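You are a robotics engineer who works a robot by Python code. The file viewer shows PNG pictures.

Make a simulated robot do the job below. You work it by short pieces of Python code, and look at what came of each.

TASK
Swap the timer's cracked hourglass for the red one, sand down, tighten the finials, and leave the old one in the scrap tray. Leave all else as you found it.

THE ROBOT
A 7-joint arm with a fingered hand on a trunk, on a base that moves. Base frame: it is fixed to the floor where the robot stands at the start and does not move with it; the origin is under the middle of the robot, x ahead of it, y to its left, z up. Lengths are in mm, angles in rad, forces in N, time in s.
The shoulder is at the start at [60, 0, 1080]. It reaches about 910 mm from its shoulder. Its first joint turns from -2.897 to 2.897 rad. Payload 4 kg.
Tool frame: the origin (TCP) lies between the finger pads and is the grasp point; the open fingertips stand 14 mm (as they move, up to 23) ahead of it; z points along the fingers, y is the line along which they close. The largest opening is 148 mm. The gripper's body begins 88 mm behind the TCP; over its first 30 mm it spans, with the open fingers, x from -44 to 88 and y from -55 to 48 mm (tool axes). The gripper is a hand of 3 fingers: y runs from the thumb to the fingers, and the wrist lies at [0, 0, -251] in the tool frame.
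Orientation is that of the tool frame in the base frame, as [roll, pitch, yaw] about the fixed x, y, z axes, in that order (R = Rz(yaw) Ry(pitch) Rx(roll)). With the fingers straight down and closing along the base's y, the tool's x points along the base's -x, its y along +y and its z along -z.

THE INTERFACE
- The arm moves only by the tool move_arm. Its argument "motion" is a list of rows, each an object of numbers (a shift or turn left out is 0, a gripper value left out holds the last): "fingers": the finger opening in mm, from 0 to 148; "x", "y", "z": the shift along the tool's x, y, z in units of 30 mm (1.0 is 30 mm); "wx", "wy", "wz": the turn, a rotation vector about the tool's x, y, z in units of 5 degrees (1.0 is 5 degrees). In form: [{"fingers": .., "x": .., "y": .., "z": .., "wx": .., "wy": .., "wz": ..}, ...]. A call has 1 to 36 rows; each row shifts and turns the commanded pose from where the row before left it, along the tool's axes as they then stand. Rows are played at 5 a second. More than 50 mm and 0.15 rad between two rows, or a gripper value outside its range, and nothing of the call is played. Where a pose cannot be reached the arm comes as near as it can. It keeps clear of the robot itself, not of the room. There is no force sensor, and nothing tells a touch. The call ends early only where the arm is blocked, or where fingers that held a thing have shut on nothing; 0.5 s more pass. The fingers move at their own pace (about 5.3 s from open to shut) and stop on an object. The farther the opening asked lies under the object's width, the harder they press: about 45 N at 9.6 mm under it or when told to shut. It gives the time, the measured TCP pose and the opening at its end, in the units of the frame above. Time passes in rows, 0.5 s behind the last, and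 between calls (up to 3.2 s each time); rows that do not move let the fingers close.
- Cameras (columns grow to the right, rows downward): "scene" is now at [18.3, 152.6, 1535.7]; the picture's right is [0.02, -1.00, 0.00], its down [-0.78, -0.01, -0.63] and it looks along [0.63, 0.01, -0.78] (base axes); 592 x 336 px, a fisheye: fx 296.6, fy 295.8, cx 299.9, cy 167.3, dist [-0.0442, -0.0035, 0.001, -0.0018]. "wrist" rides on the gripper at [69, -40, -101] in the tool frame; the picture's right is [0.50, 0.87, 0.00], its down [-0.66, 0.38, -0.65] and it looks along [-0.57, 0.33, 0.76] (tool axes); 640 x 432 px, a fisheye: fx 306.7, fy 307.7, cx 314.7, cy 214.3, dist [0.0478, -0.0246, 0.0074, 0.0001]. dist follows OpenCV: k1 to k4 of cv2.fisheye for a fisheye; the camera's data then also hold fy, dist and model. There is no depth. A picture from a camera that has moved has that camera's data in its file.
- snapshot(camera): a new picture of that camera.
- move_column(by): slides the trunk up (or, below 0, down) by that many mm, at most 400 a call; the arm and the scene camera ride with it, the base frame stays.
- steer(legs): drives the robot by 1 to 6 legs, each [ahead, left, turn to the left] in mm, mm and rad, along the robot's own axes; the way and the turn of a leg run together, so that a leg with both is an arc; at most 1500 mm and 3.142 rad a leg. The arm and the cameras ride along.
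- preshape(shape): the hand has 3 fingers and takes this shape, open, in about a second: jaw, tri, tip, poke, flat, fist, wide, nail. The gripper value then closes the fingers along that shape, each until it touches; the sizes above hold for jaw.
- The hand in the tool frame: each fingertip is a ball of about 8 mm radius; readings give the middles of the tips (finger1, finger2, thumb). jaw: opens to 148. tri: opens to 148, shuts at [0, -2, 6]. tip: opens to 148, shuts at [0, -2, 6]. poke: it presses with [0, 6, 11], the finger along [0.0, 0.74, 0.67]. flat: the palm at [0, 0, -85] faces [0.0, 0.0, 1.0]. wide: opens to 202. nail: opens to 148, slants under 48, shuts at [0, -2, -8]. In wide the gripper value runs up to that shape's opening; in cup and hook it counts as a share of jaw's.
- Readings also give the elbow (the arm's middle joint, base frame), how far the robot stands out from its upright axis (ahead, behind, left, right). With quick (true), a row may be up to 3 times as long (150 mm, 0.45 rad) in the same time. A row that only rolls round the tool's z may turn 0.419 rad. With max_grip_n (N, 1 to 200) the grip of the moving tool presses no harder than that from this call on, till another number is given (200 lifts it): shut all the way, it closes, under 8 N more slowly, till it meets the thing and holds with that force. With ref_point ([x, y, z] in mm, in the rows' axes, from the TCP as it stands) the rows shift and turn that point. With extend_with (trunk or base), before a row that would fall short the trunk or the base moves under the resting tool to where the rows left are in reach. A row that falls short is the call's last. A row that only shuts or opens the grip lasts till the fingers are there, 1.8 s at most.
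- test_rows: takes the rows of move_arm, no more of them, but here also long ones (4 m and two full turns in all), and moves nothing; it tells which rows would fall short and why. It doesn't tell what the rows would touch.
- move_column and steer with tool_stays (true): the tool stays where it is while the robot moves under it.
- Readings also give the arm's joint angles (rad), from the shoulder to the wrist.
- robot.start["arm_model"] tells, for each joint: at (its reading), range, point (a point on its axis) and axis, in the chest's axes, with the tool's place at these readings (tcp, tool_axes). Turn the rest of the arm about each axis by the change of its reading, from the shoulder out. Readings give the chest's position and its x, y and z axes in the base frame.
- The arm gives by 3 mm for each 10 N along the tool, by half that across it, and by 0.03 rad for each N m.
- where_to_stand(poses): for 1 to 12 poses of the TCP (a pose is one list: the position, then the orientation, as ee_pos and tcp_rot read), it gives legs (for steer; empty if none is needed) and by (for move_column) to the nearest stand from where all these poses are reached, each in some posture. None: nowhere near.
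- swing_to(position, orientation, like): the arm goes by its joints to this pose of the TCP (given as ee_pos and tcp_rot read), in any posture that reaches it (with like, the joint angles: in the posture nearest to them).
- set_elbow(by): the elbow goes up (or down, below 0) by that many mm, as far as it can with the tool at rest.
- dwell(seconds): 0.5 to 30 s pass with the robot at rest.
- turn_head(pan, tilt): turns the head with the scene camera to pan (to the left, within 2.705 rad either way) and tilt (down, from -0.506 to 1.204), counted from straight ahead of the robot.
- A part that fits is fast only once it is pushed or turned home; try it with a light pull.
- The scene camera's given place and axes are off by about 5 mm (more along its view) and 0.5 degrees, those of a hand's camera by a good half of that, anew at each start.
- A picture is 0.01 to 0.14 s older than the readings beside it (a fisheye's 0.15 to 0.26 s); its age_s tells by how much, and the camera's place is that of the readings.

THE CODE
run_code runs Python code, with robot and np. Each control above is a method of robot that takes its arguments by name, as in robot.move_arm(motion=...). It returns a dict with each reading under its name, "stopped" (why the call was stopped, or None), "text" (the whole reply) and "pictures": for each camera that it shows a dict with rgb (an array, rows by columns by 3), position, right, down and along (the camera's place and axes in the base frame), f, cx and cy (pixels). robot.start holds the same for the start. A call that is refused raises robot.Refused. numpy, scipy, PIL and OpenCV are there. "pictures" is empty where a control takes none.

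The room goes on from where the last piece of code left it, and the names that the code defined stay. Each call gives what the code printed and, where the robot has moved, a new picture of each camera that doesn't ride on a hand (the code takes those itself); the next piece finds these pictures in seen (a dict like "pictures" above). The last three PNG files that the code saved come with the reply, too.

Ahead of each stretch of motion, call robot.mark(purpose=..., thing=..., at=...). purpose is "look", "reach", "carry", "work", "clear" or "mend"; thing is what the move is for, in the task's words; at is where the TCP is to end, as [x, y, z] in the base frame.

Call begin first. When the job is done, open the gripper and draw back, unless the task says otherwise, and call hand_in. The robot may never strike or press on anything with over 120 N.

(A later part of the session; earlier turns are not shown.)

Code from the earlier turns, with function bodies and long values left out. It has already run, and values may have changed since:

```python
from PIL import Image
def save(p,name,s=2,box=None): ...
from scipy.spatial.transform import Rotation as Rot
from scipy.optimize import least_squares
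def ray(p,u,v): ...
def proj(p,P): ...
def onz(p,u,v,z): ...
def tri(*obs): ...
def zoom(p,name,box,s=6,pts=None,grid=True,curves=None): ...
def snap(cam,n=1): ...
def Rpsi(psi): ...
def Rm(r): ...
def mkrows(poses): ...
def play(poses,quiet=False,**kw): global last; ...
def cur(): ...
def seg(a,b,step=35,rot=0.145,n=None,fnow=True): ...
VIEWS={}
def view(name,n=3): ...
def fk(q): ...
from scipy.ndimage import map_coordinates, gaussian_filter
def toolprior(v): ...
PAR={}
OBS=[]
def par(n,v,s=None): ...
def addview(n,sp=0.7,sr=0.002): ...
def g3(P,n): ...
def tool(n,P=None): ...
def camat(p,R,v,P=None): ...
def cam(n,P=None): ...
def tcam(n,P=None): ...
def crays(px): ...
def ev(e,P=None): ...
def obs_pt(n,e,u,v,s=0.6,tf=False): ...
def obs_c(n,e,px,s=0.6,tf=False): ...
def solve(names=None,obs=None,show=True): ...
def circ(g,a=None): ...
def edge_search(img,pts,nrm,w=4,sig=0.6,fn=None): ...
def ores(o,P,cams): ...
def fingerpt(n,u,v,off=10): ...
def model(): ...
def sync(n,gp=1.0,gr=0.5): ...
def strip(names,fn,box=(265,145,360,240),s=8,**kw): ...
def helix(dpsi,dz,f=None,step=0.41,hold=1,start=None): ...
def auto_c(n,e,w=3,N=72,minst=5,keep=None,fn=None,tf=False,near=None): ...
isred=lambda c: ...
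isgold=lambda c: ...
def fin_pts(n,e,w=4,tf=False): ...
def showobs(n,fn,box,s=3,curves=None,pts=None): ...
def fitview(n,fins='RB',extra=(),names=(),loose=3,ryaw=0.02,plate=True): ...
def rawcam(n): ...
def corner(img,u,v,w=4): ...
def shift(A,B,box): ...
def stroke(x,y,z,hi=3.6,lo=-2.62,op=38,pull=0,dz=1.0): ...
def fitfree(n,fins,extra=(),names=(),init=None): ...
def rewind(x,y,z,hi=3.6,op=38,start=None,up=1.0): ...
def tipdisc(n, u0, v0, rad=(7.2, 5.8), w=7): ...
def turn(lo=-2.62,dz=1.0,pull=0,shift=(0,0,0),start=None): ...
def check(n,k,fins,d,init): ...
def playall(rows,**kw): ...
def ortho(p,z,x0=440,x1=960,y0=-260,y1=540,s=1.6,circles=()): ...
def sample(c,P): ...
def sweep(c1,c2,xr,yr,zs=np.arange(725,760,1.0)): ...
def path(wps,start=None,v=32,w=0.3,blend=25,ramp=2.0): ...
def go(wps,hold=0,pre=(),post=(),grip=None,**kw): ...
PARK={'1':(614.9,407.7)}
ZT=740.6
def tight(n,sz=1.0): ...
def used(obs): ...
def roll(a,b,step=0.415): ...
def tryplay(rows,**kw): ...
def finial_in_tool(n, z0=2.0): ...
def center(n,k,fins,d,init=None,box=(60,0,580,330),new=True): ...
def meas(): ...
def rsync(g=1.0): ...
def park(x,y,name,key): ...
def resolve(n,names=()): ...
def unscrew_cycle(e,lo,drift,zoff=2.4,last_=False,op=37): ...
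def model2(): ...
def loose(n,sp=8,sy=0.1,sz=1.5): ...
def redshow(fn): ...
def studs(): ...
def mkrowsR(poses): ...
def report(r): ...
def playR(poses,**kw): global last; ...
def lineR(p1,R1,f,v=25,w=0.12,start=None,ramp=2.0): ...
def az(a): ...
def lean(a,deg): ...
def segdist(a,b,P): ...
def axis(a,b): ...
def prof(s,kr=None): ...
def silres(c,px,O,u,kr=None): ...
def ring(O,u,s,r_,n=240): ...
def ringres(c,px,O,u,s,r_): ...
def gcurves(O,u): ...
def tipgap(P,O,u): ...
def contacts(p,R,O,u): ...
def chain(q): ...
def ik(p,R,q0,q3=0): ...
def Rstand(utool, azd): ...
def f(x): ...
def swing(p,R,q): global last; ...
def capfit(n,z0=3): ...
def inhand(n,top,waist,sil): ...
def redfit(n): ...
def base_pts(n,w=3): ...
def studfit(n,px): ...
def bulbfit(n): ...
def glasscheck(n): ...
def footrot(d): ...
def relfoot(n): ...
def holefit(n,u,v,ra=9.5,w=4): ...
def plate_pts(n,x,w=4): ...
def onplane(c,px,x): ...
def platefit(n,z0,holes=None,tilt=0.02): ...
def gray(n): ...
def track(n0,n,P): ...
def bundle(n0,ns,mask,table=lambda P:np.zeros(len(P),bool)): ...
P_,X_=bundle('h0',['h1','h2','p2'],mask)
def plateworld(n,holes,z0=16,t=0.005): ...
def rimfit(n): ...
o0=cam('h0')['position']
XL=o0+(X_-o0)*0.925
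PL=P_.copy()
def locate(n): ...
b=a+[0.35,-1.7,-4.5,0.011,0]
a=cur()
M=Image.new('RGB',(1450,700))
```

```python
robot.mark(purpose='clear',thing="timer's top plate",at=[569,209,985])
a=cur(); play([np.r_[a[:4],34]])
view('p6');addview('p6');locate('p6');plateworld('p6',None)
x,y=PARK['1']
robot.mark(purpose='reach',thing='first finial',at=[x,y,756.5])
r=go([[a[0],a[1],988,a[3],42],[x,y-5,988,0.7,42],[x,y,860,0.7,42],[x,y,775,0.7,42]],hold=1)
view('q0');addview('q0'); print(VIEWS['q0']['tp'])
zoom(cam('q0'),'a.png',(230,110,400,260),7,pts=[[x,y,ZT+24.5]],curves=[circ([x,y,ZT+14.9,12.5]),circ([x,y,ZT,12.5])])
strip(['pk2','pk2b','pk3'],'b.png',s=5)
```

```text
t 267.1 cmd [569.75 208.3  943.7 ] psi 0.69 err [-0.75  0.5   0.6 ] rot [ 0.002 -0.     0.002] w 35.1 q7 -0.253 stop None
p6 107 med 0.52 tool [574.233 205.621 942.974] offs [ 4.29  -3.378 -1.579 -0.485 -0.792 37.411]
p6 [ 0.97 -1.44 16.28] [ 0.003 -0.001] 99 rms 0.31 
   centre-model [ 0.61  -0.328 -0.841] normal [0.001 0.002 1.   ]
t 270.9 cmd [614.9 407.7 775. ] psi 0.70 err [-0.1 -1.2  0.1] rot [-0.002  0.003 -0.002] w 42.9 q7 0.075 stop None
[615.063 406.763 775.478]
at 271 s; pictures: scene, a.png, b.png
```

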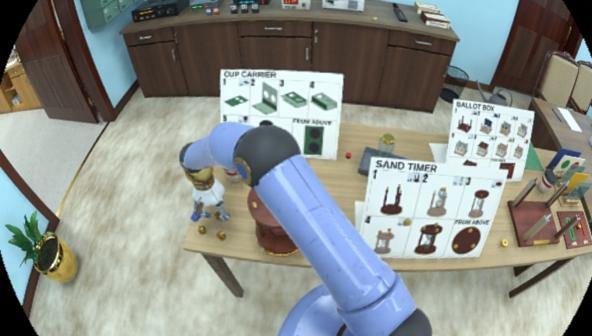

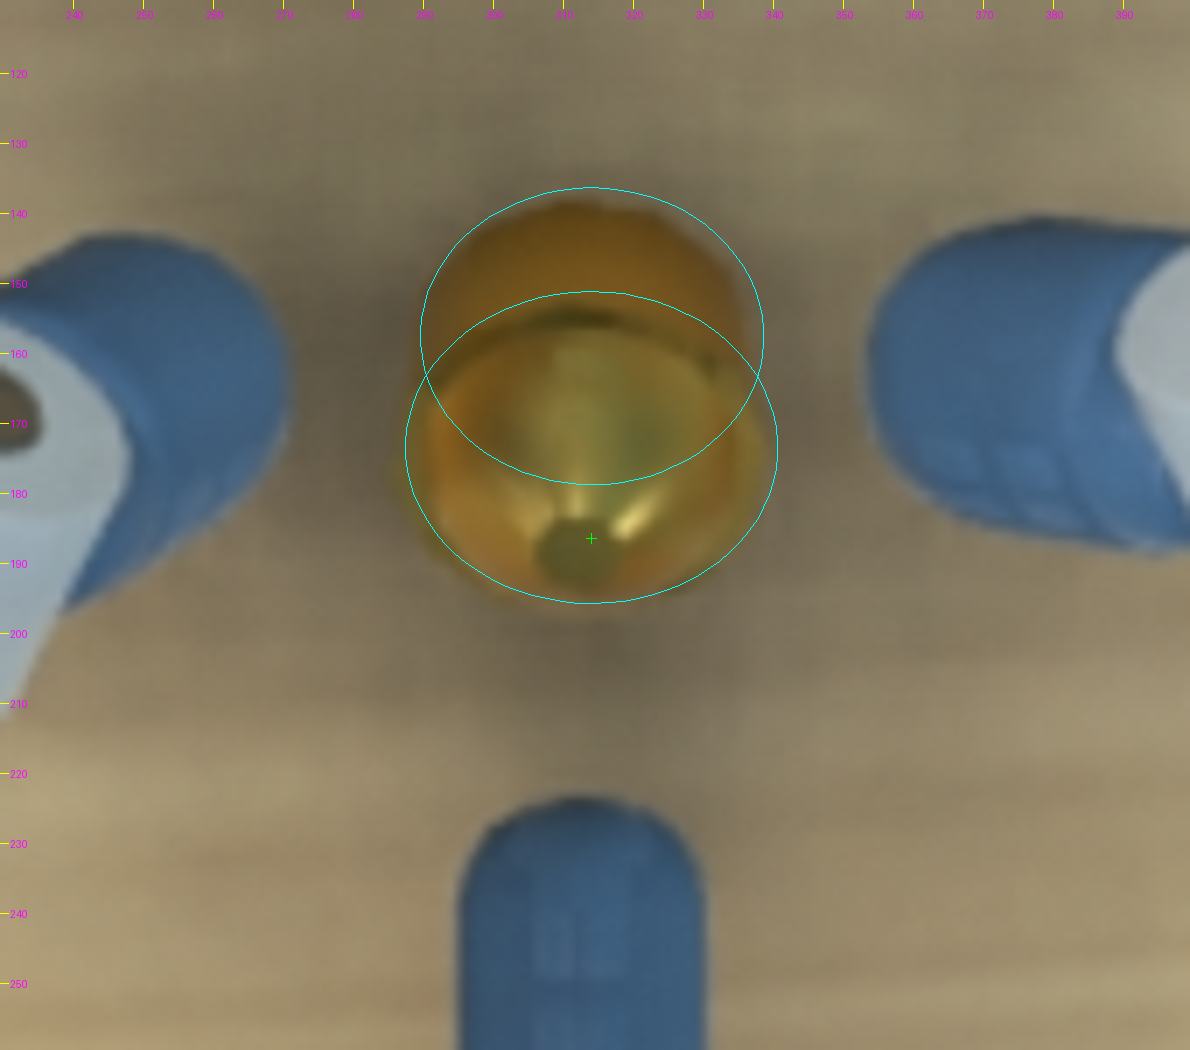

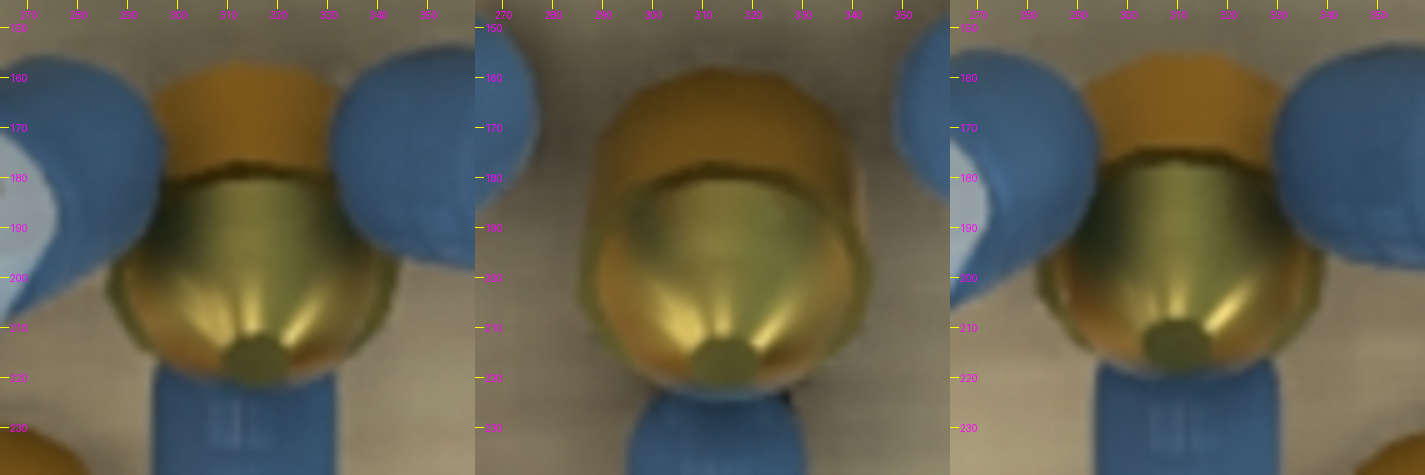

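```python
def tipinfo(n,u=312,v=215,w=8,rad=(7.2,5.8)):
    q=tipdisc(n,u,v,rad,w); o,d=ray(tcam(n),*q); s=-(o[:2]@d[:2])/(d[:2]@d[:2]); print(n,'tip px',q,'nearest to axis',o+s*d); return q,o+s*d
q,t=tipinfo('q0',312,188.5,3,(6.3,5.3)); F=onz(cam('q0'),*q,ZT+24.5); print(F, F-tool('q0')[0])
def pick(n,q,name):
    F=onz(cam(n),*q,ZT+24.5); e=F-tool(n)[0]; a=cur(); b=a+[e[0]*.8,e[1],e[2]-8.3,0,0]
    play([a+(b-a)*[1,1,.4,1,1],a+(b-a)*[1,1,.82,1,1],b,np.r_[b[:4],0]],max_grip_n=15)
    view(n+'g');addview(n+'g'); return tipinfo(n+'g')
q,t=pick('q0',q,'first finial')
strip(['q0g'],'b.png',s=6)
```

```text
q0 tip px [312. 189.] nearest to axis [0.026 0.046 8.866]
[616.125 406.584 765.1  ] [  1.062  -0.179 -10.378]
t 273.6 cmd [615.75  407.521 756.322] psi 0.70 err [-1.45  -0.721  0.378] rot [-0.002  0.003 -0.004] w 20.8 q7 0.077 stop None
q0g tip px [315.  217.5] nearest to axis [  0.671   1.161 -10.052]
at 274 s; pictures: scene, b.png
```

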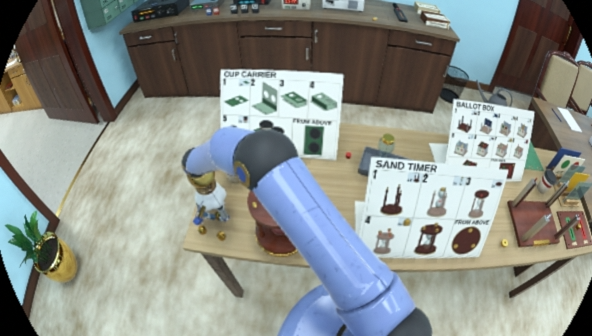

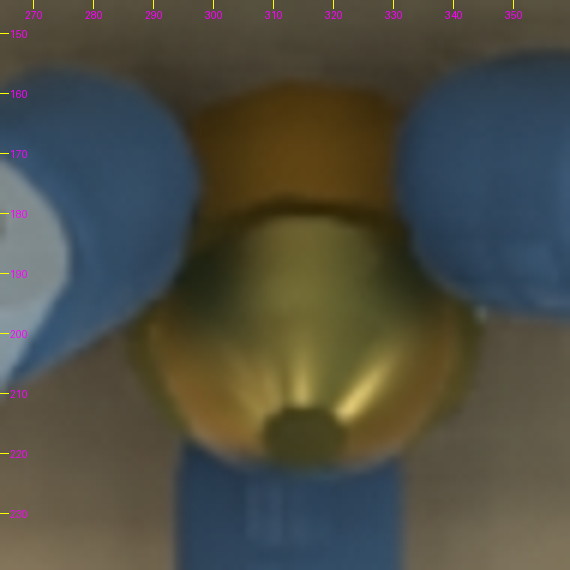

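```python
W={'L':(548.9,262.3),'R':(532.2,165.9),'B':(624.1,199.4)}; LO={'L':-2.62,'R':-2.45,'B':-2.27}; HI={'L':3.6,'R':3.77,'B':3.95}
def bring(k,name,n):
    x,y=W[k]; a=cur(); lo=LO[k]; robot.mark(purpose='carry',thing=name,at=[x,y,948])
    r=go([[a[0],a[1],850,0.3,0],[a[0],a[1]-5,992,-1.0,0],[x,y,992,lo+.1,0],[x,y,976,lo,0]],hold=1)
    view(n);addview(n); return tipinfo(n)
bring('L','first finial','q1')
def initv(n):
    for k_,v_ in zip(['p0','p1','p2','r2'],[0,0,-0.5,0.037]): PAR[n+'.'+k_]=v_
    d=VIEWS[n]['tp'][:2]-[568.5,209.2]; c,s=np.cos(.037),np.sin(.037); m=np.array([c*d[0]-s*d[1],s*d[0]+c*d[1]])+ev('Px,Py'); PAR[n+'.p0'],PAR[n+'.p1']=m-VIEWS[n]['tp'][:2]
initv('q1')
def model3(): return [circ(ev(e)) for e in ['Lx,Ly,zt,4','Rx,Ry,zt,4','Bx,By,zt,4','Lx,Ly,zu,3','Rx,Ry,zu,3','Bx,By,zu,3','Px,Py,zt,rp','Kx,Ky,zk,rk','Px,Py,z0,r0']]
showobs('q1','a.png',(60,0,580,330),2.8,model3())
```

```text
t 277.2 cmd [548.9 262.3 976. ] psi -2.62 err [-0.1  0.9  1.4] rot [0.002 0.001 0.001] w 20.6 q7 -2.93 stop None
q1 tip px [314.5  217.25] nearest to axis [ 0.57   0.992 -9.9  ]
at 277 s; pictures: scene, a.png
```

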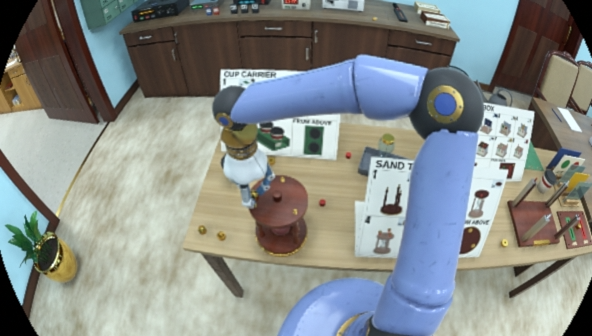

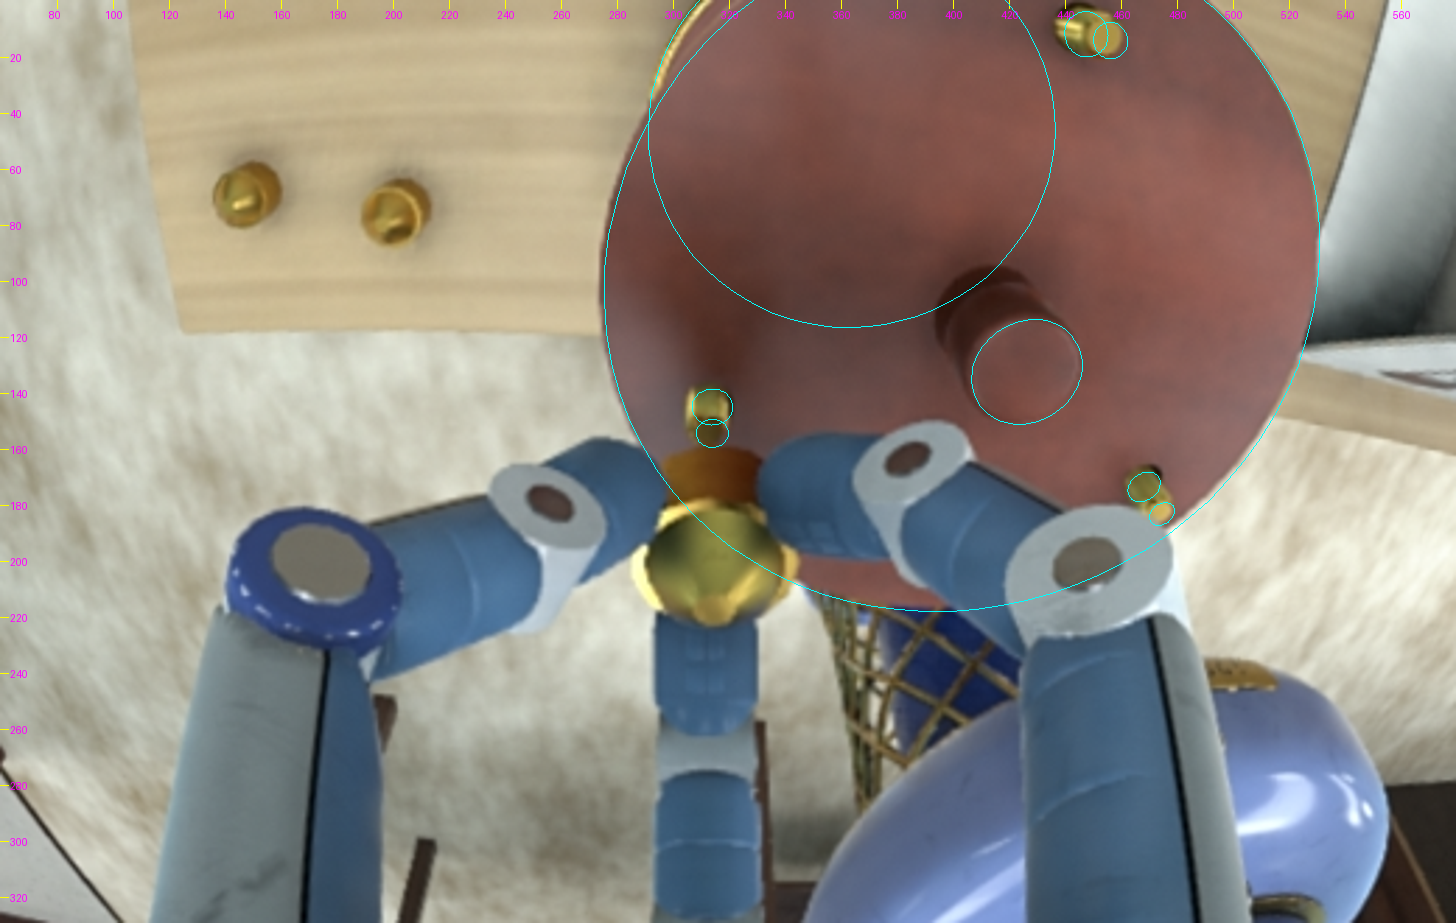

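```python
def tipscentre(n):
    v=VIEWS[n]; T=v['tips']
    if np.abs(T).max()>200: T=(T-v['mp'])@v['mR']
    s=least_squares(lambda y:np.linalg.norm(T[:,:2]-y[:2],axis=1)-y[2],[0,0,20]); return s.x.round(2),T[:,2].round(1)
for n in ['pk2','pk3','q0g','q1','p1','p2','h2','p5']: print(n,tipscentre(n))
M=Image.new('RGB',(1440,480))
for i,k in enumerate('LRB'):
    u,v=proj(cam('q1'),ev('%sx,%sy,zu'%(k,k)))[0].astype(int); M.paste(zoom(cam('q1'),'tmp.jpg',(u-22,max(v-22,0),u+18,max(v-22,0)+40),12),(480*i,0))
M.save('b.png')
```

```text
pk2 (array([-0.57,  1.46, 17.48]), array([6.1, 5.7, 4.9]))
pk3 (array([ 0.08, -0.87, 17.24]), array([4.8, 5.4, 5.7]))
q0g (array([ 0.15,  1.07, 17.87]), array([4.8, 5.8, 4.9]))
q1 (array([-0.55,  0.62, 17.43]), array([5.5, 5.8, 4.9]))
p1 (array([ 0.41, -0.96, 15.47]), array([6.5, 6. , 5.1]))
p2 (array([ 0.14, -1.48, 15.43]), array([6.3, 6.1, 6. ]))
h2 (array([ 0.57,  0.17, 15.69]), array([6.3, 5.6, 5. ]))
p5 (array([-0.06, -1.59, 15.31]), array([5.8, 6.1, 6. ]))
at 277 s; pictures: b.png
```

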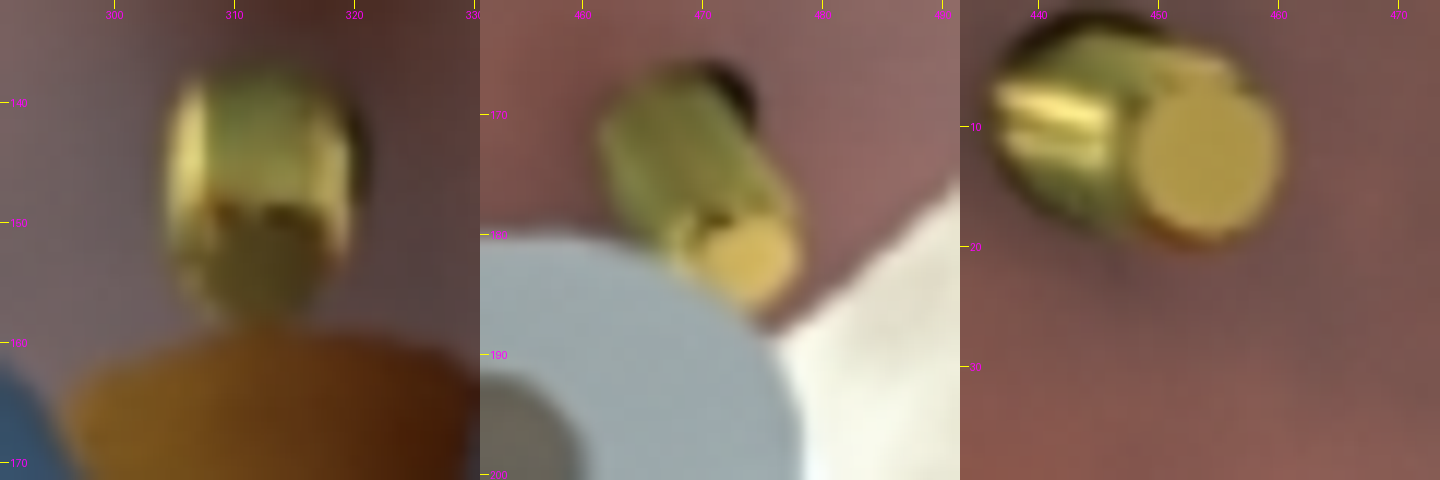

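```python
def fitview(n,px,fins=''):
    # px: stud tips in the picture; the plate may sit up to 0.5 mm off the studs
    extra=[('%sx,%sy,zu'%(k,k),*q) for k,q in px.items()]
    fitfree(n,fins,extra)
    for o in OBS:
        if o['n']==n and o['k']=='pt': o['s']=0.25
        if o['n']==n and o['e']=='Px,Py,zt,rp': o['e']='Px+pdx,Py+pdy,zt,rp'
    tight(n,1.5); return resolve(n)
par('pdx',0,.4);par('pdy',0,.4)
fitview('q1',{'L':(312.4,153.5),'R':(473.7,182.2),'B':(454.0,13.0)}); resolve('q1',['pdx','pdy']); print(PAR['pdx'],PAR['pdy'],tool('q1')[0],g3(PAR,'q1.p'),g3(PAR,'q1.r'))
for o in OBS:
    if o['n']=='q1' and o['k']=='pt': print(o['e'],ores(o,PAR,{}))
def gap(n,k,ft):
    p,R=tool(n); e=ev('%sx,%sy,zu'%(k,k))-(p+R@np.array(ft)); print('stud tip - finial bottom',e); return e
FT=[0.45,1.05,14.8]; e=gap('q1','L',FT)
print(onz(cam('q1'),312.4,153.5,PAR['zu'])-ev('Lx,Ly,zu'))
```

```text
q1 tool [550.247 257.749 977.445] vs reading [ 1.421 -5.361 -0.356] [0.    0.004 0.033] {}
0.2475694355524167 -0.048400411005849034 [550.118 257.717 977.544] [ 1.292 -5.393 -0.257] [0.001 0.    0.034]
Lx,Ly,zu [-0.014  0.209]
Rx,Ry,zu [-0.11   0.038]
Bx,By,zu [ 0.146 -0.25 ]
stud tip - finial bottom [  0.359   1.139 -24.827]
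[ 0.126 -0.004  0.   ]
at 277 s; pictures: none, as the robot has not moved
```

```python
def toworld(e): c,s=np.cos(-.035),np.sin(-.035); return np.array([c*e[0]-s*e[1],s*e[0]+c*e[1],e[2]])
def near(k,e,n,n0,px,fins=''):
    e=toworld(e); a=cur(); d=np.r_[e[0],e[1],e[2]+1.8,0,0]
    play([a+d*[1,1,.35,0,0],a+d*[1,1,.8,0,0],a+d,a+d])
    view(n);addview(n)
    for j in ['p0','p1','p2','r2']: PAR[n+'.'+j]=PAR[n0+'.'+j]
    return refit(n,px,fins)
def refit(n,px,fins=''):
    fitview(n,{},fins); P={}
    for k in px:
        c=cam(n); uv=proj(c,circ(ev('%sx,%sy,zu,3'%(k,k)))); m=uv[:-1].mean(0)
        if m[1]<8: continue
        P[k]=tipdisc(n,*m,rad=np.ptp(uv,axis=0)/2,w=2.5)
    if P: print(P); fitview(n,P,fins)
    showobs(n,'a.png',(60,0,580,330),2.8,model3())
near('L',e,'q2','q1','B'); e=gap('q2','L',FT); tipinfo('q2')
```

```text
t 278.1 cmd [549.299 263.426 952.973] psi -2.62 err [-1.699 -0.326  0.727] rot [-0.     0.003 -0.001] w 20.6 q7 -2.861 stop None
q2 tool [552.022 258.861 956.262] vs reading [ 3.591 -4.327  2.528] [-0.002  0.003  0.01 ] {}
{'B': array([475.116,  19.913])}
q2 tool [551.652 258.764 956.003] vs reading [ 3.222 -4.425  2.269] [-0.005  0.006  0.021] {}
stud tip - finial bottom [-0.683  0.473 -3.566]
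q2 tip px [314.5 217. ] nearest to axis [ 0.57   0.992 -9.752]
at 278 s; pictures: scene, a.png
```

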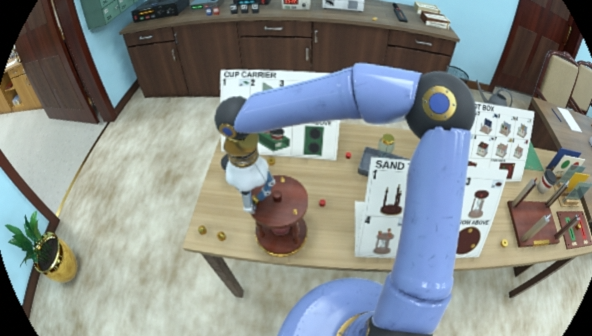

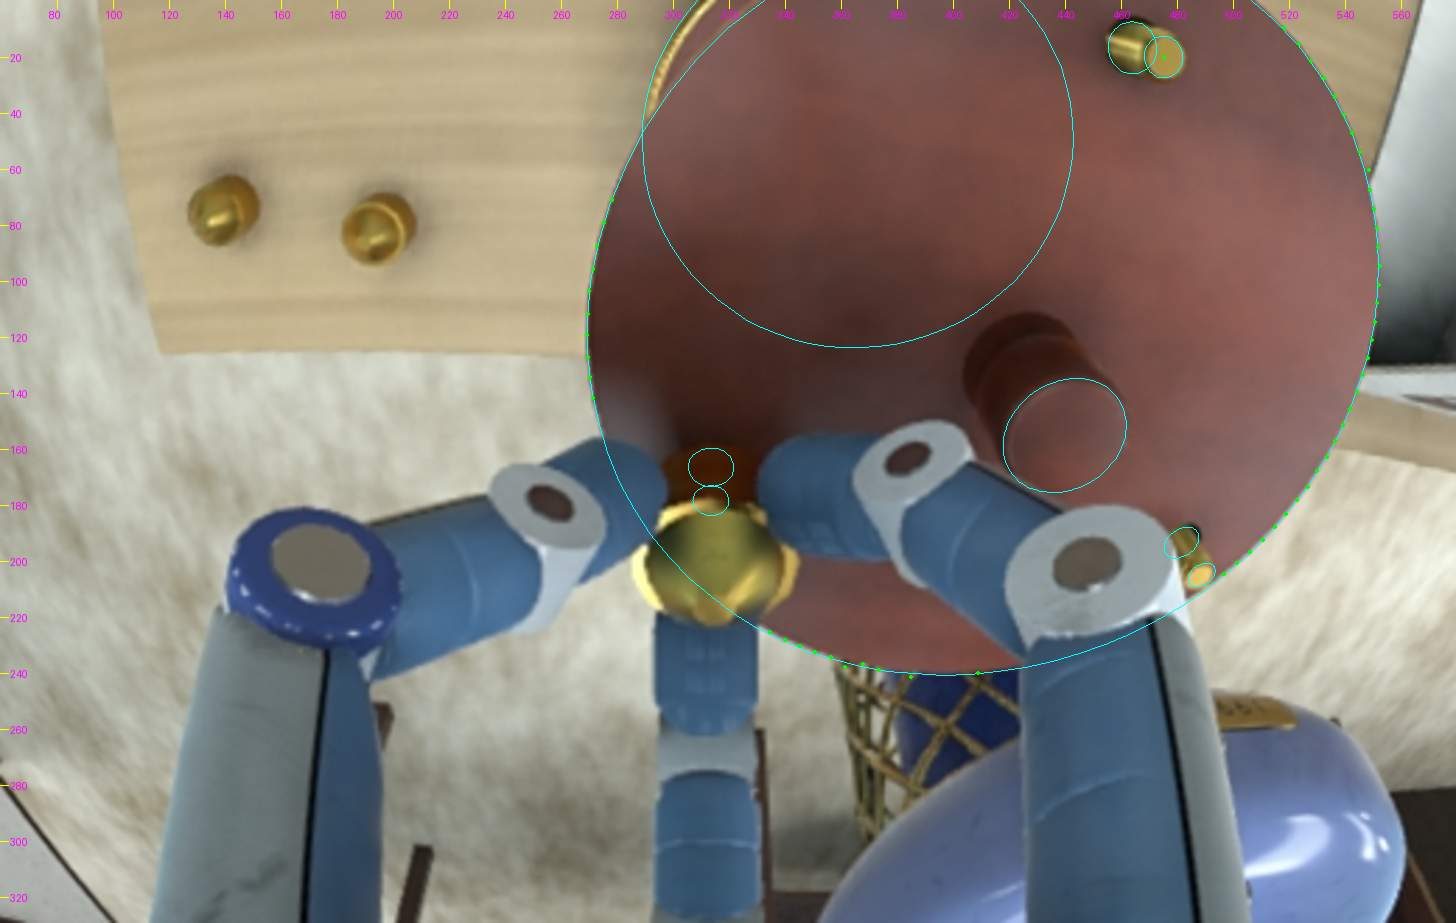

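```python
refit('q2','BR'); print(tool('q2')[0],g3(PAR,'q2.p'),g3(PAR,'q2.r')); e=gap('q2','L',FT)
for o in OBS:
    if o['n']=='q2': r_=ores(o,PAR,{}); print(o['e'],r_.round(1))
def studzoom(n,ks,fn='b.png'):
    M=Image.new('RGB',(480*len(ks),480))
    for i,k in enumerate(ks):
        u,v=proj(cam(n),ev('%sx,%sy,zu'%(k,k)))[0].astype(int); M.paste(zoom(cam(n),'tmp.jpg',(u-22,max(v-22,0),u+18,max(v-22,0)+40),12,curves=model3()),(480*i,0))
    M.save(fn)
studzoom('q2','RB')
```

```text
q2 tool [551.991 258.878 956.237] vs reading [ 3.561 -4.311  2.502] [-0.002  0.003  0.01 ] {}
{'B': array([475.114,  19.895]), 'R': array([488.31 , 205.887])}
q2 tool [551.054 258.244 956.564] vs reading [ 2.623 -4.944  2.829] [0.002 0.003 0.031] {}
[551.003 258.175 956.343] [ 2.572 -5.013  2.608] [ 0.001 -0.     0.031]
stud tip - finial bottom [-0.506  0.687 -3.626]
Px+pdx,Py+pdy,zt,rp [-0.4 -0.4 -0.1 -0.4 -0.2 -0.1 -0.2 -0.1 -0.4 -0.4 -0.6 -0.3 -0.3 -0.4 -0.2  1.4 -0.8  0.2 -0.2 -0.4 -0.4 -0.3 -0.2 -0.3 -0.3 -0.4 -0.4 -0.2 -0.3 -0.2 -0.2
 -0.3 -0.1 -0.2 -0.2  0.3  0.1  0.2  0.1 -0.1  0.3 -0.1  0.1  0.   0.   0.1  0.2  0.1  0.1  0.1  0.   0.5 -0.   0.1]
Bx,By,zu [0.1 0.1]
Rx,Ry,zu [-0.  -0.7]
at 278 s; pictures: a.png, b.png
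```

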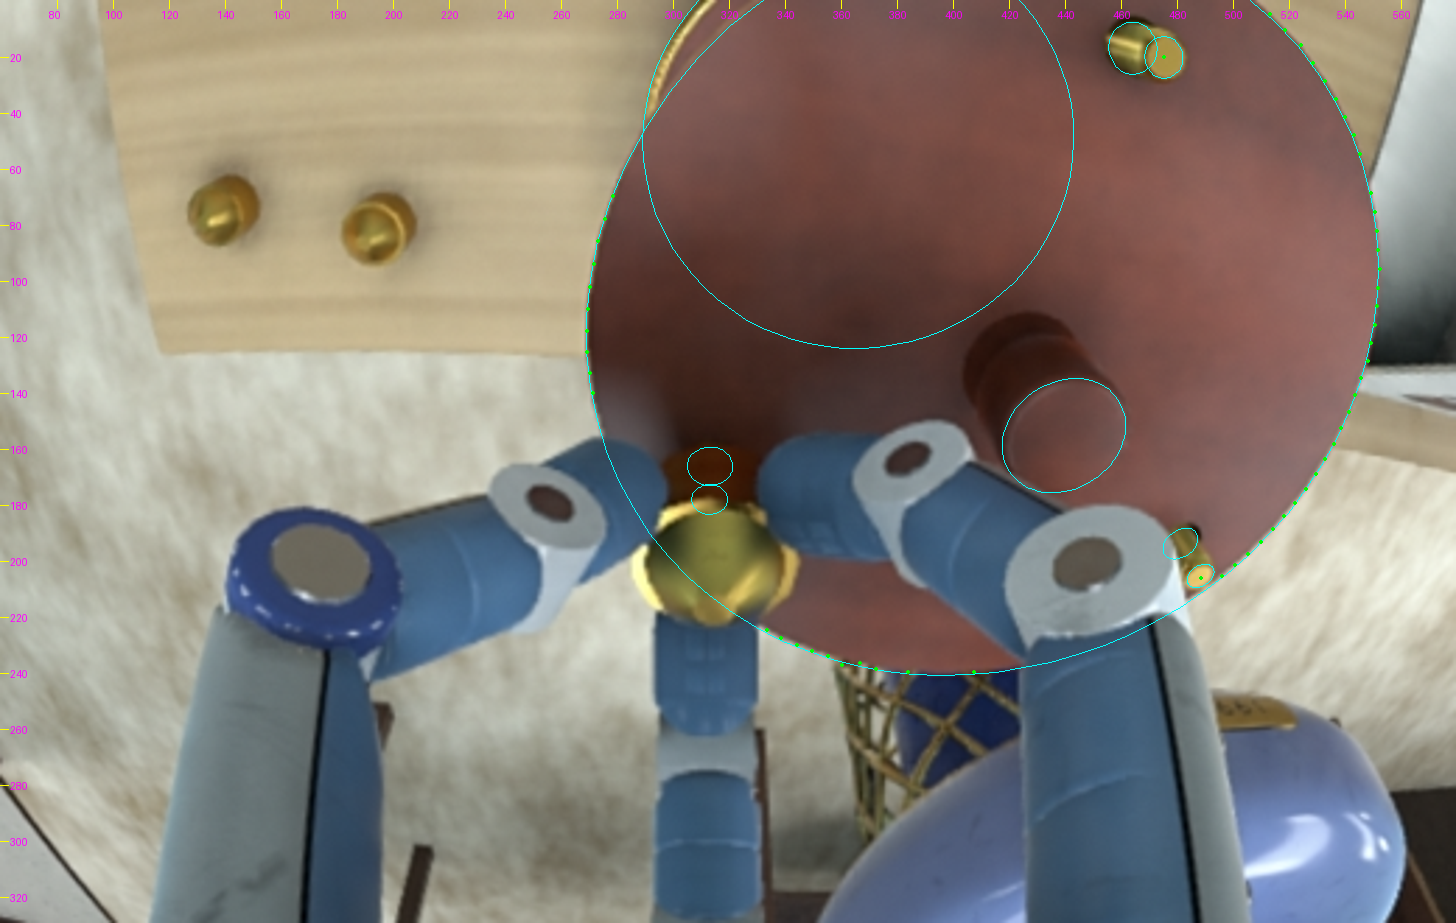

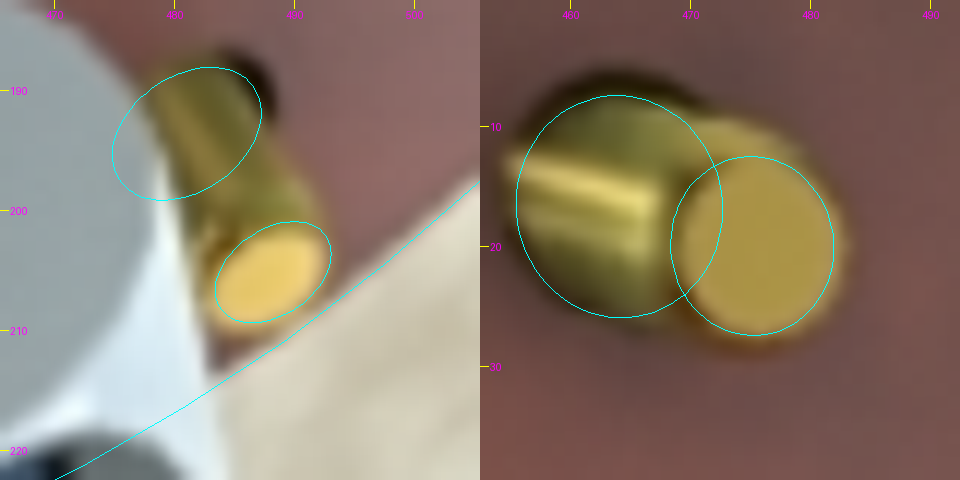

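```python
def seton(k,e,n,n0,px,fins='',depth=6.3):
    e=toworld(e); a=cur(); d=np.r_[e[0],e[1],0,0,0]; z=np.array([0,0,1.,0,0])
    play([a+d+z*e[2]*.5,a+d+z*(e[2]-1),a+d+z*(e[2]-depth*.62),a+d+z*(e[2]-depth)])
    view(n);addview(n)
    for j in ['p0','p1','p2','r2']: PAR[n+'.'+j]=PAR[n0+'.'+j]
    refit(n,px,fins); q,t=tipinfo(n); return gap(n,k,t+[0,0,24.5])
e=seton('L',e,'q3','q2','BR')
```

```text
t 279.3 cmd [548.817 264.13  943.048] psi -2.62 err [0.483 0.77  1.452] rot [ 0.002 -0.001 -0.001] w 21.1 q7 -2.852 stop None
q3 tool [552.86  260.224 945.963] vs reading [ 3.525 -4.065  0.889] [-0.001  0.002  0.011] {}
{'B': array([490.552,  25.783]), 'R': array([497.654, 219.097])}
q3 tool [551.348 259.629 946.224] vs reading [ 2.012 -4.659  1.151] [ 0.002 -0.003  0.033] {}
q3 tip px [318.25 207.  ] nearest to axis [ 1.382  2.303 -3.64 ]
stud tip - finial bottom [-1.295  0.796 12.798]
at 279 s; pictures: scene, a.png
```

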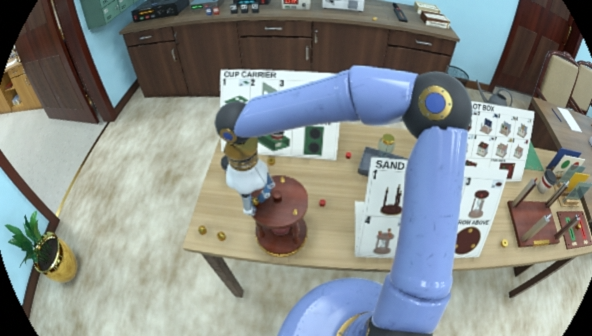

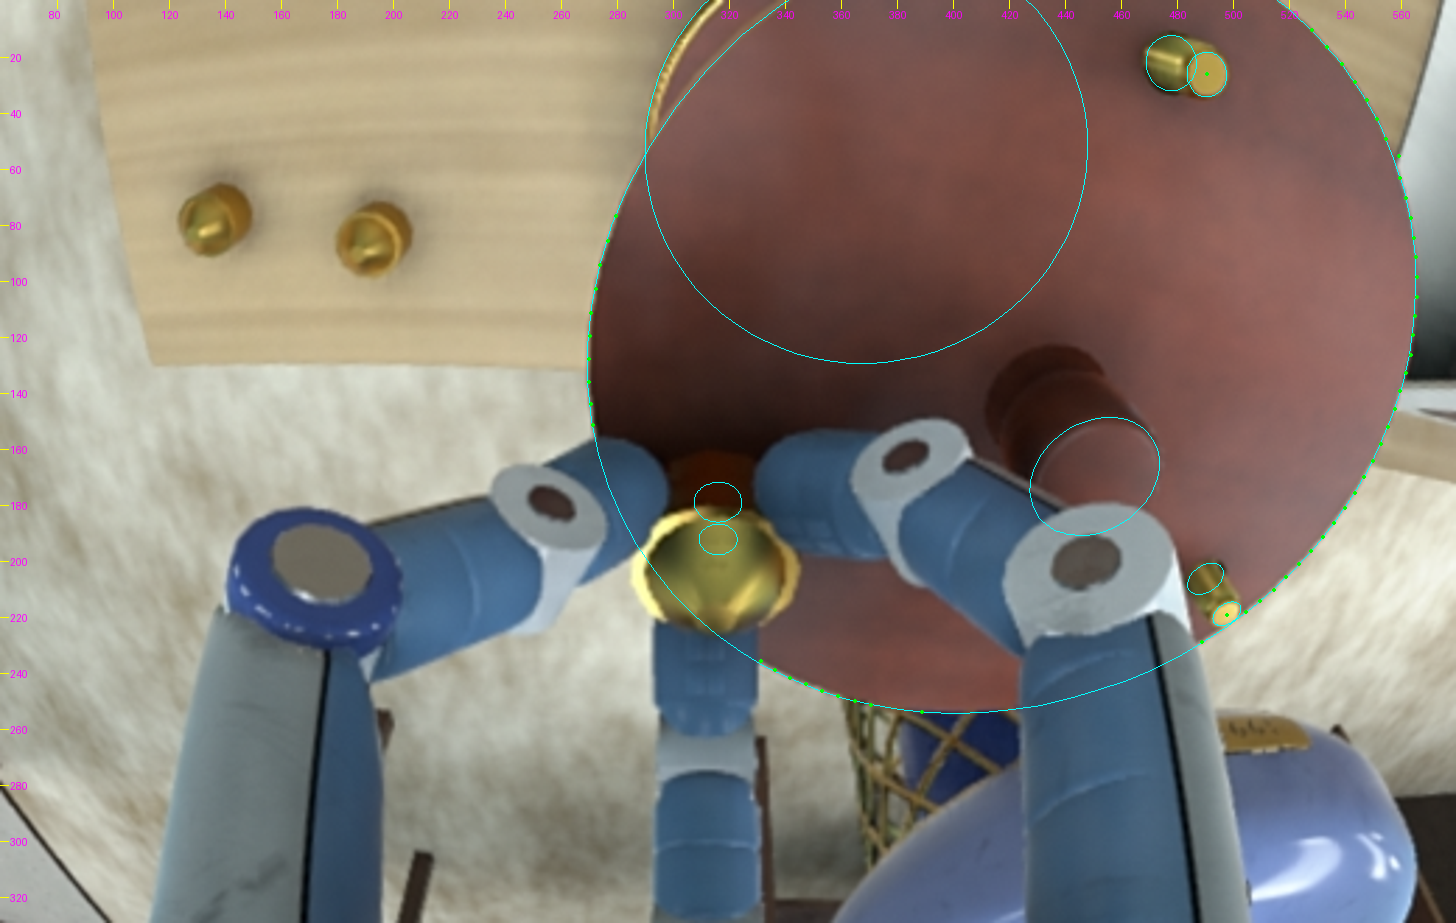

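```python
robot.mark(purpose='work',thing='first finial',at=[548.9,262.3,944])
def stroke1(k,n):
    e=toworld(ev('%sx,%sy,zu'%(k,k))-tool(n)[0]); a=cur(); m=a+[e[0],e[1],-0.5,2.07,0]; b=a+[e[0],e[1],-1.2,0,0]; b[3]=HI[k]
    return tryplay(roll(a,m)+roll(m,b),max_grip_n=15)
stroke1('L','q3')
def look(n,n0,px,fins=''):
    view(n);addview(n)
    for j in ['p0','p1','p2','r2']: PAR[n+'.'+j]=PAR[n0+'.'+j]
    im=VIEWS[n]['rgb'].astype(float); red=((im[...,0]>1.17*im[...,1])&(im[...,1]<1.22*im[...,2]+4)).astype(float); sc=[]; ys=np.arange(-.3,.35,.005)
    for y in ys:
        PAR[n+'.r2']=y; c=cam(n); f=lambda e:map_coordinates(red,proj(c,circ(ev(e)))[:,::-1].T,order=1).sum(); sc.append(f('Px,Py,zt,rp-2')-f('Px,Py,zt,rp+2'))
    PAR[n+'.r2']=ys[np.argmax(gaussian_filter(np.array(sc),3))]
    refit(n,px,fins); print('tool',tool(n)[0],g3(PAR,n+'.p'),g3(PAR,n+'.r'))
look('q4','q3','BR'); strip(['q2','q3','q4'],'b.png',s=5.5)
```

```text
t 282.8 cmd [547.646 262.345 941.848] psi 3.60 err [1.054 1.155 2.252] rot [ 0.008 -0.004 -0.001] w 21.1 q7 2.651 stop None
q4 tool [555.378 260.724 943.89 ] vs reading [ 5.965 -3.206 -0.425] [-0.007  0.007  0.027] {}
{'B': array([498.938,  47.224]), 'R': array([493.428, 231.752])}
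q4 tool [555.684 261.11  943.703] vs reading [ 6.271 -2.82  -0.613] [-0.009 -0.005  0.01 ] {}
tool [555.568 260.901 944.37 ] [ 6.155 -3.03   0.054] [-0.003 -0.003  0.013]
at 283 s; pictures: scene, a.png, b.png
```

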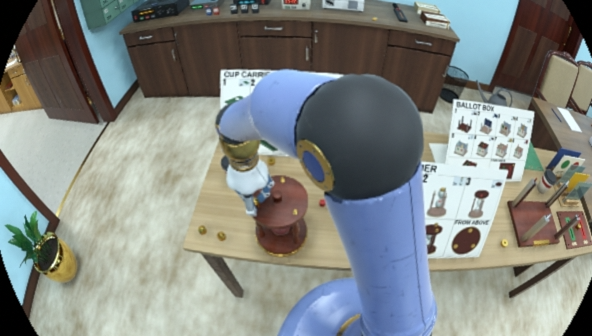

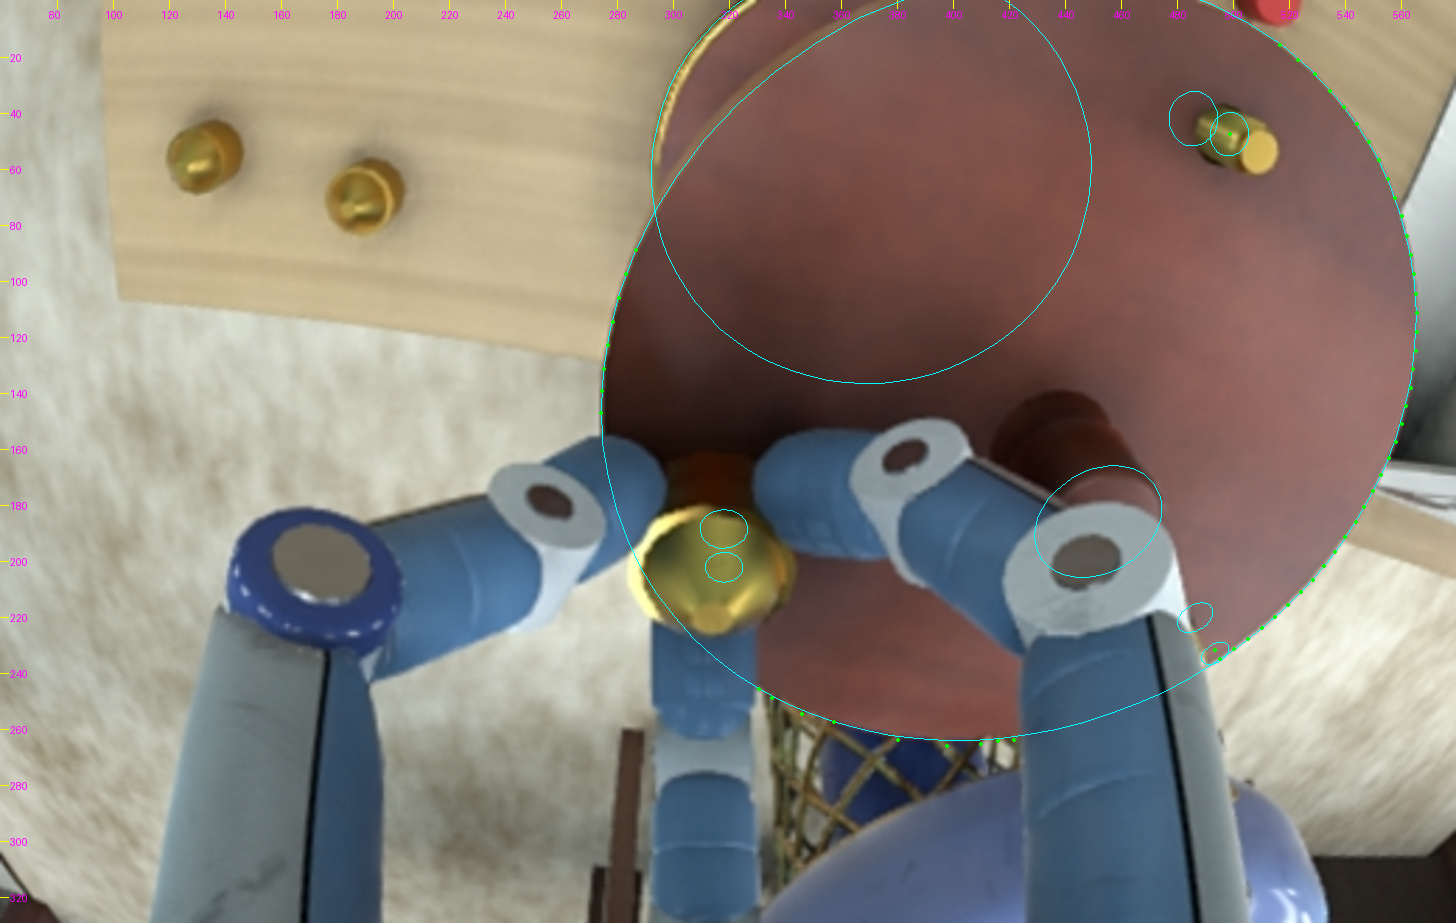

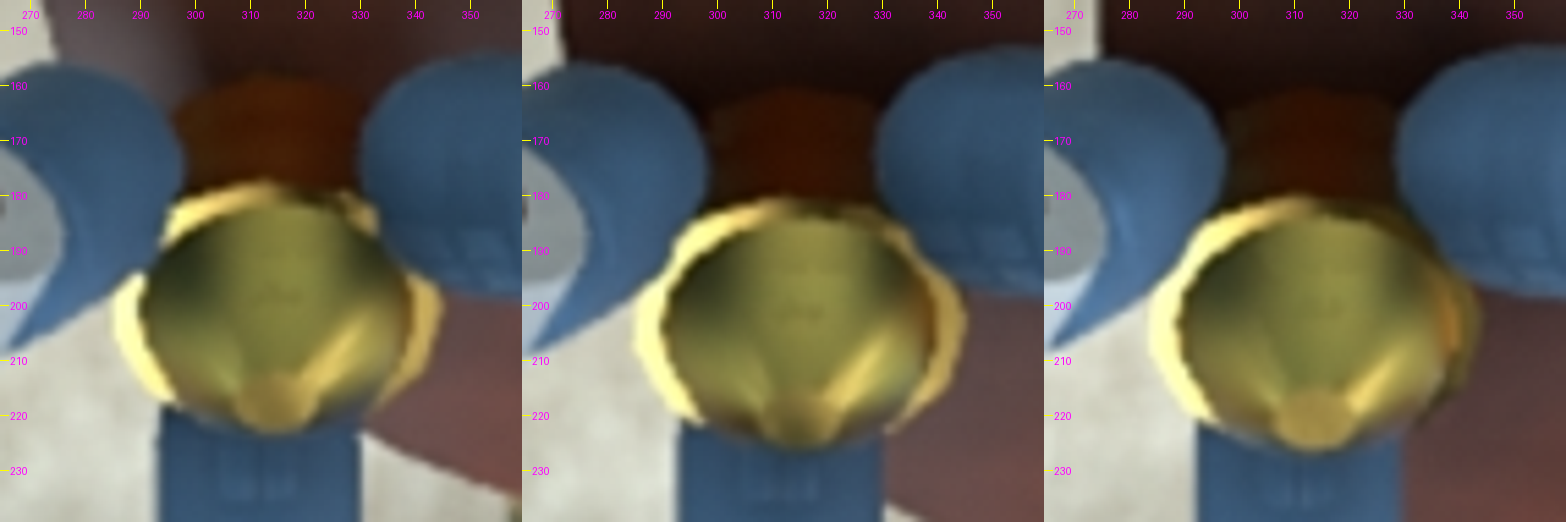

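```python
def state(n,k,px,fins='',tip=None,new=True):
    if new: view(n)
    addview(n); v=VIEWS[n]
    if tip is None:
        # start from the shoulder ring, then find the flat tip next to it
        q,b=finial_in_tool(n,0.0); m=proj(tcam(n),[b[1],b[2],-9.6])[0]; tip=tipdisc(n,*m,(7.2,5.8),2.5)
    o,d=ray(tcam(n),*tip); s=-((o[:2]-[.4,0])@d[:2])/(d[:2]@d[:2]); t=o+s*d; F=v['tp']+v['tR']@t
    PAR[n+'.p0']=PAR[k+'x']-F[0];PAR[n+'.p1']=PAR[k+'y']-F[1]
    im=v['rgb'].astype(float); red=((im[...,0]>1.17*im[...,1])&(im[...,1]<1.22*im[...,2]+4)).astype(float); sc=[]; ys=np.arange(-.4,.4,.005)
    for y in ys:
        PAR[n+'.r2']=y; c=cam(n); f=lambda e:map_coordinates(red,proj(c,circ(ev(e)))[:,::-1].T,order=1).sum(); sc.append(f('Px,Py,zt,rp-2')-f('Px,Py,zt,rp+2'))
    PAR[n+'.r2']=ys[np.argmax(gaussian_filter(np.array(sc),4))]
    par('dd',3,5); ex=[('%sx,%sy,zf+dd'%(k,k),*tip)]
    import io,contextlib
    with contextlib.redirect_stdout(io.StringIO()):
        fitfree(n,fins,ex,['dd'])
        for j in px:
            uv=proj(cam(n),circ(ev('%sx,%sy,zu,3'%(j,j)))); m=uv[:-1].mean(0)
            if m[1]>8: ex.append(('%sx,%sy,zu'%(j,j),*tipdisc(n,*m,rad=np.ptp(uv,axis=0)/2,w=4)))
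        fitfree(n,fins,ex,['dd'])
    for o in OBS:
        if o['n']==n and o['k']=='pt': o['s']=0.3
        if o['n']==n and o['e']=='Px,Py,zt,rp': o['e']='Px+pdx,Py+pdy,zt,rp'
    tight(n,2); sd=resolve(n,['dd']); p,R=tool(n); e=ev('%sx,%sy,zf+dd'%(k,k))-p
    print(n,'tip',tip,'in tool',t.round(1),'| tool z %.1f'%p[2],'d %.2f(%.2f)'%(PAR['dd'],sd['dd']),'d by axis %.2f'%(p[2]-t[2]-PAR['zf']),'tip-tool',e.round(2),'offs',g3(PAR,n+'.p').round(1),g3(PAR,n+'.r'))
    showobs(n,'a.png',(60,0,580,330),2.6,model3()+[circ(ev('%sx,%sy,zs+dd,rf'%(k,k)))]); return e
state('q3','L','BR',new=False); e=state('q4','L','B',new=False)
```

```text
q3 tip [314.695 220.775] in tool [  0.9   0.9 -12.4] | tool z 945.8 d 5.32(0.43) d by axis 6.21 tip-tool [-0.43 -1.58 11.46] offs [ 1.5 -5.   0.8] [ 0.001 -0.004  0.041]
q4 tip [313.409 220.659] in tool [  0.7   0.5 -12.3] | tool z 944.5 d 5.25(0.49) d by axis 4.80 tip-tool [ 0.81 -0.74 12.72] offs [ 0.1 -5.4  0.2] [-0.    -0.002  0.124]
at 283 s; pictures: a.png
```

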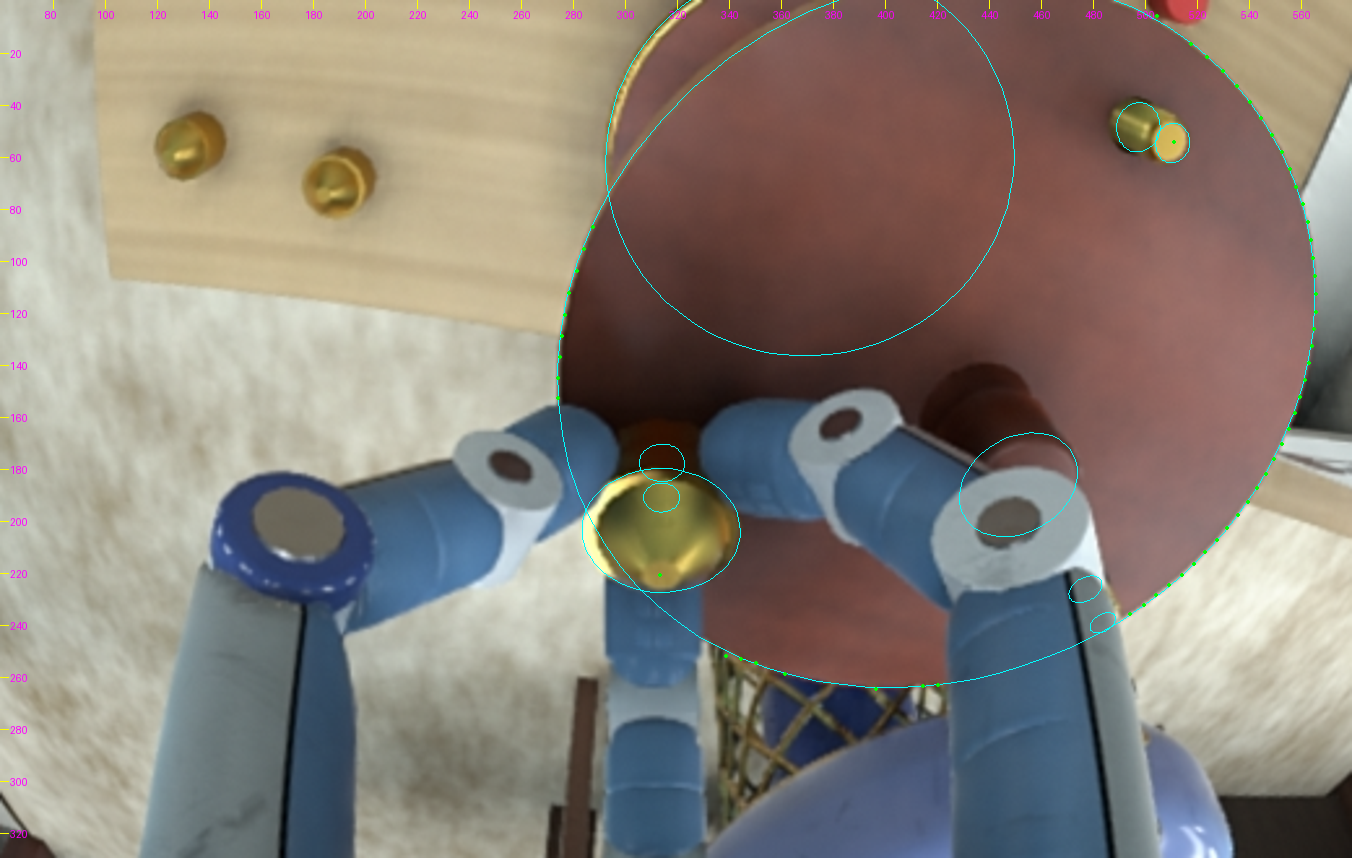

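```python
def back(k,e,op=37,psi=None):
    a=cur(); o=a.copy(); o[4]=35; e=toworld(e); lo=LO[k] if psi is None else psi
    b=np.r_[a[0]+e[0],a[1]+e[1],a[2]+e[2],lo,op]; rows=roll(o,b)
    for i,r_ in enumerate(rows): r_[2]=a[2]+e[2]*(min(1,(i+1)/3) if e[2]>0 else (i+1)/len(rows))
    return [o]+rows
tryplay(back('L',[0.3,-0.3,3.5]))
e=state('q5','L','BR'); strip(['q4','q5'],'b.png',s=6)
```

```text
t 287.3 cmd [547.936 262.035 945.348] psi -2.62 err [-1.336  1.565  0.752] rot [-0.002  0.004  0.009] w 37.0 q7 -2.871 stop None
q5 tip [309.778 213.399] in tool [-0.  -0.8 -8. ] | tool z 945.3 d 8.34(0.64) d by axis 1.36 tip-tool [ 6.26  1.18 14.99] offs [-2.6 -6.4 -1. ] [-0.004 -0.006  0.051]
at 287 s; pictures: scene, a.png, b.png
```

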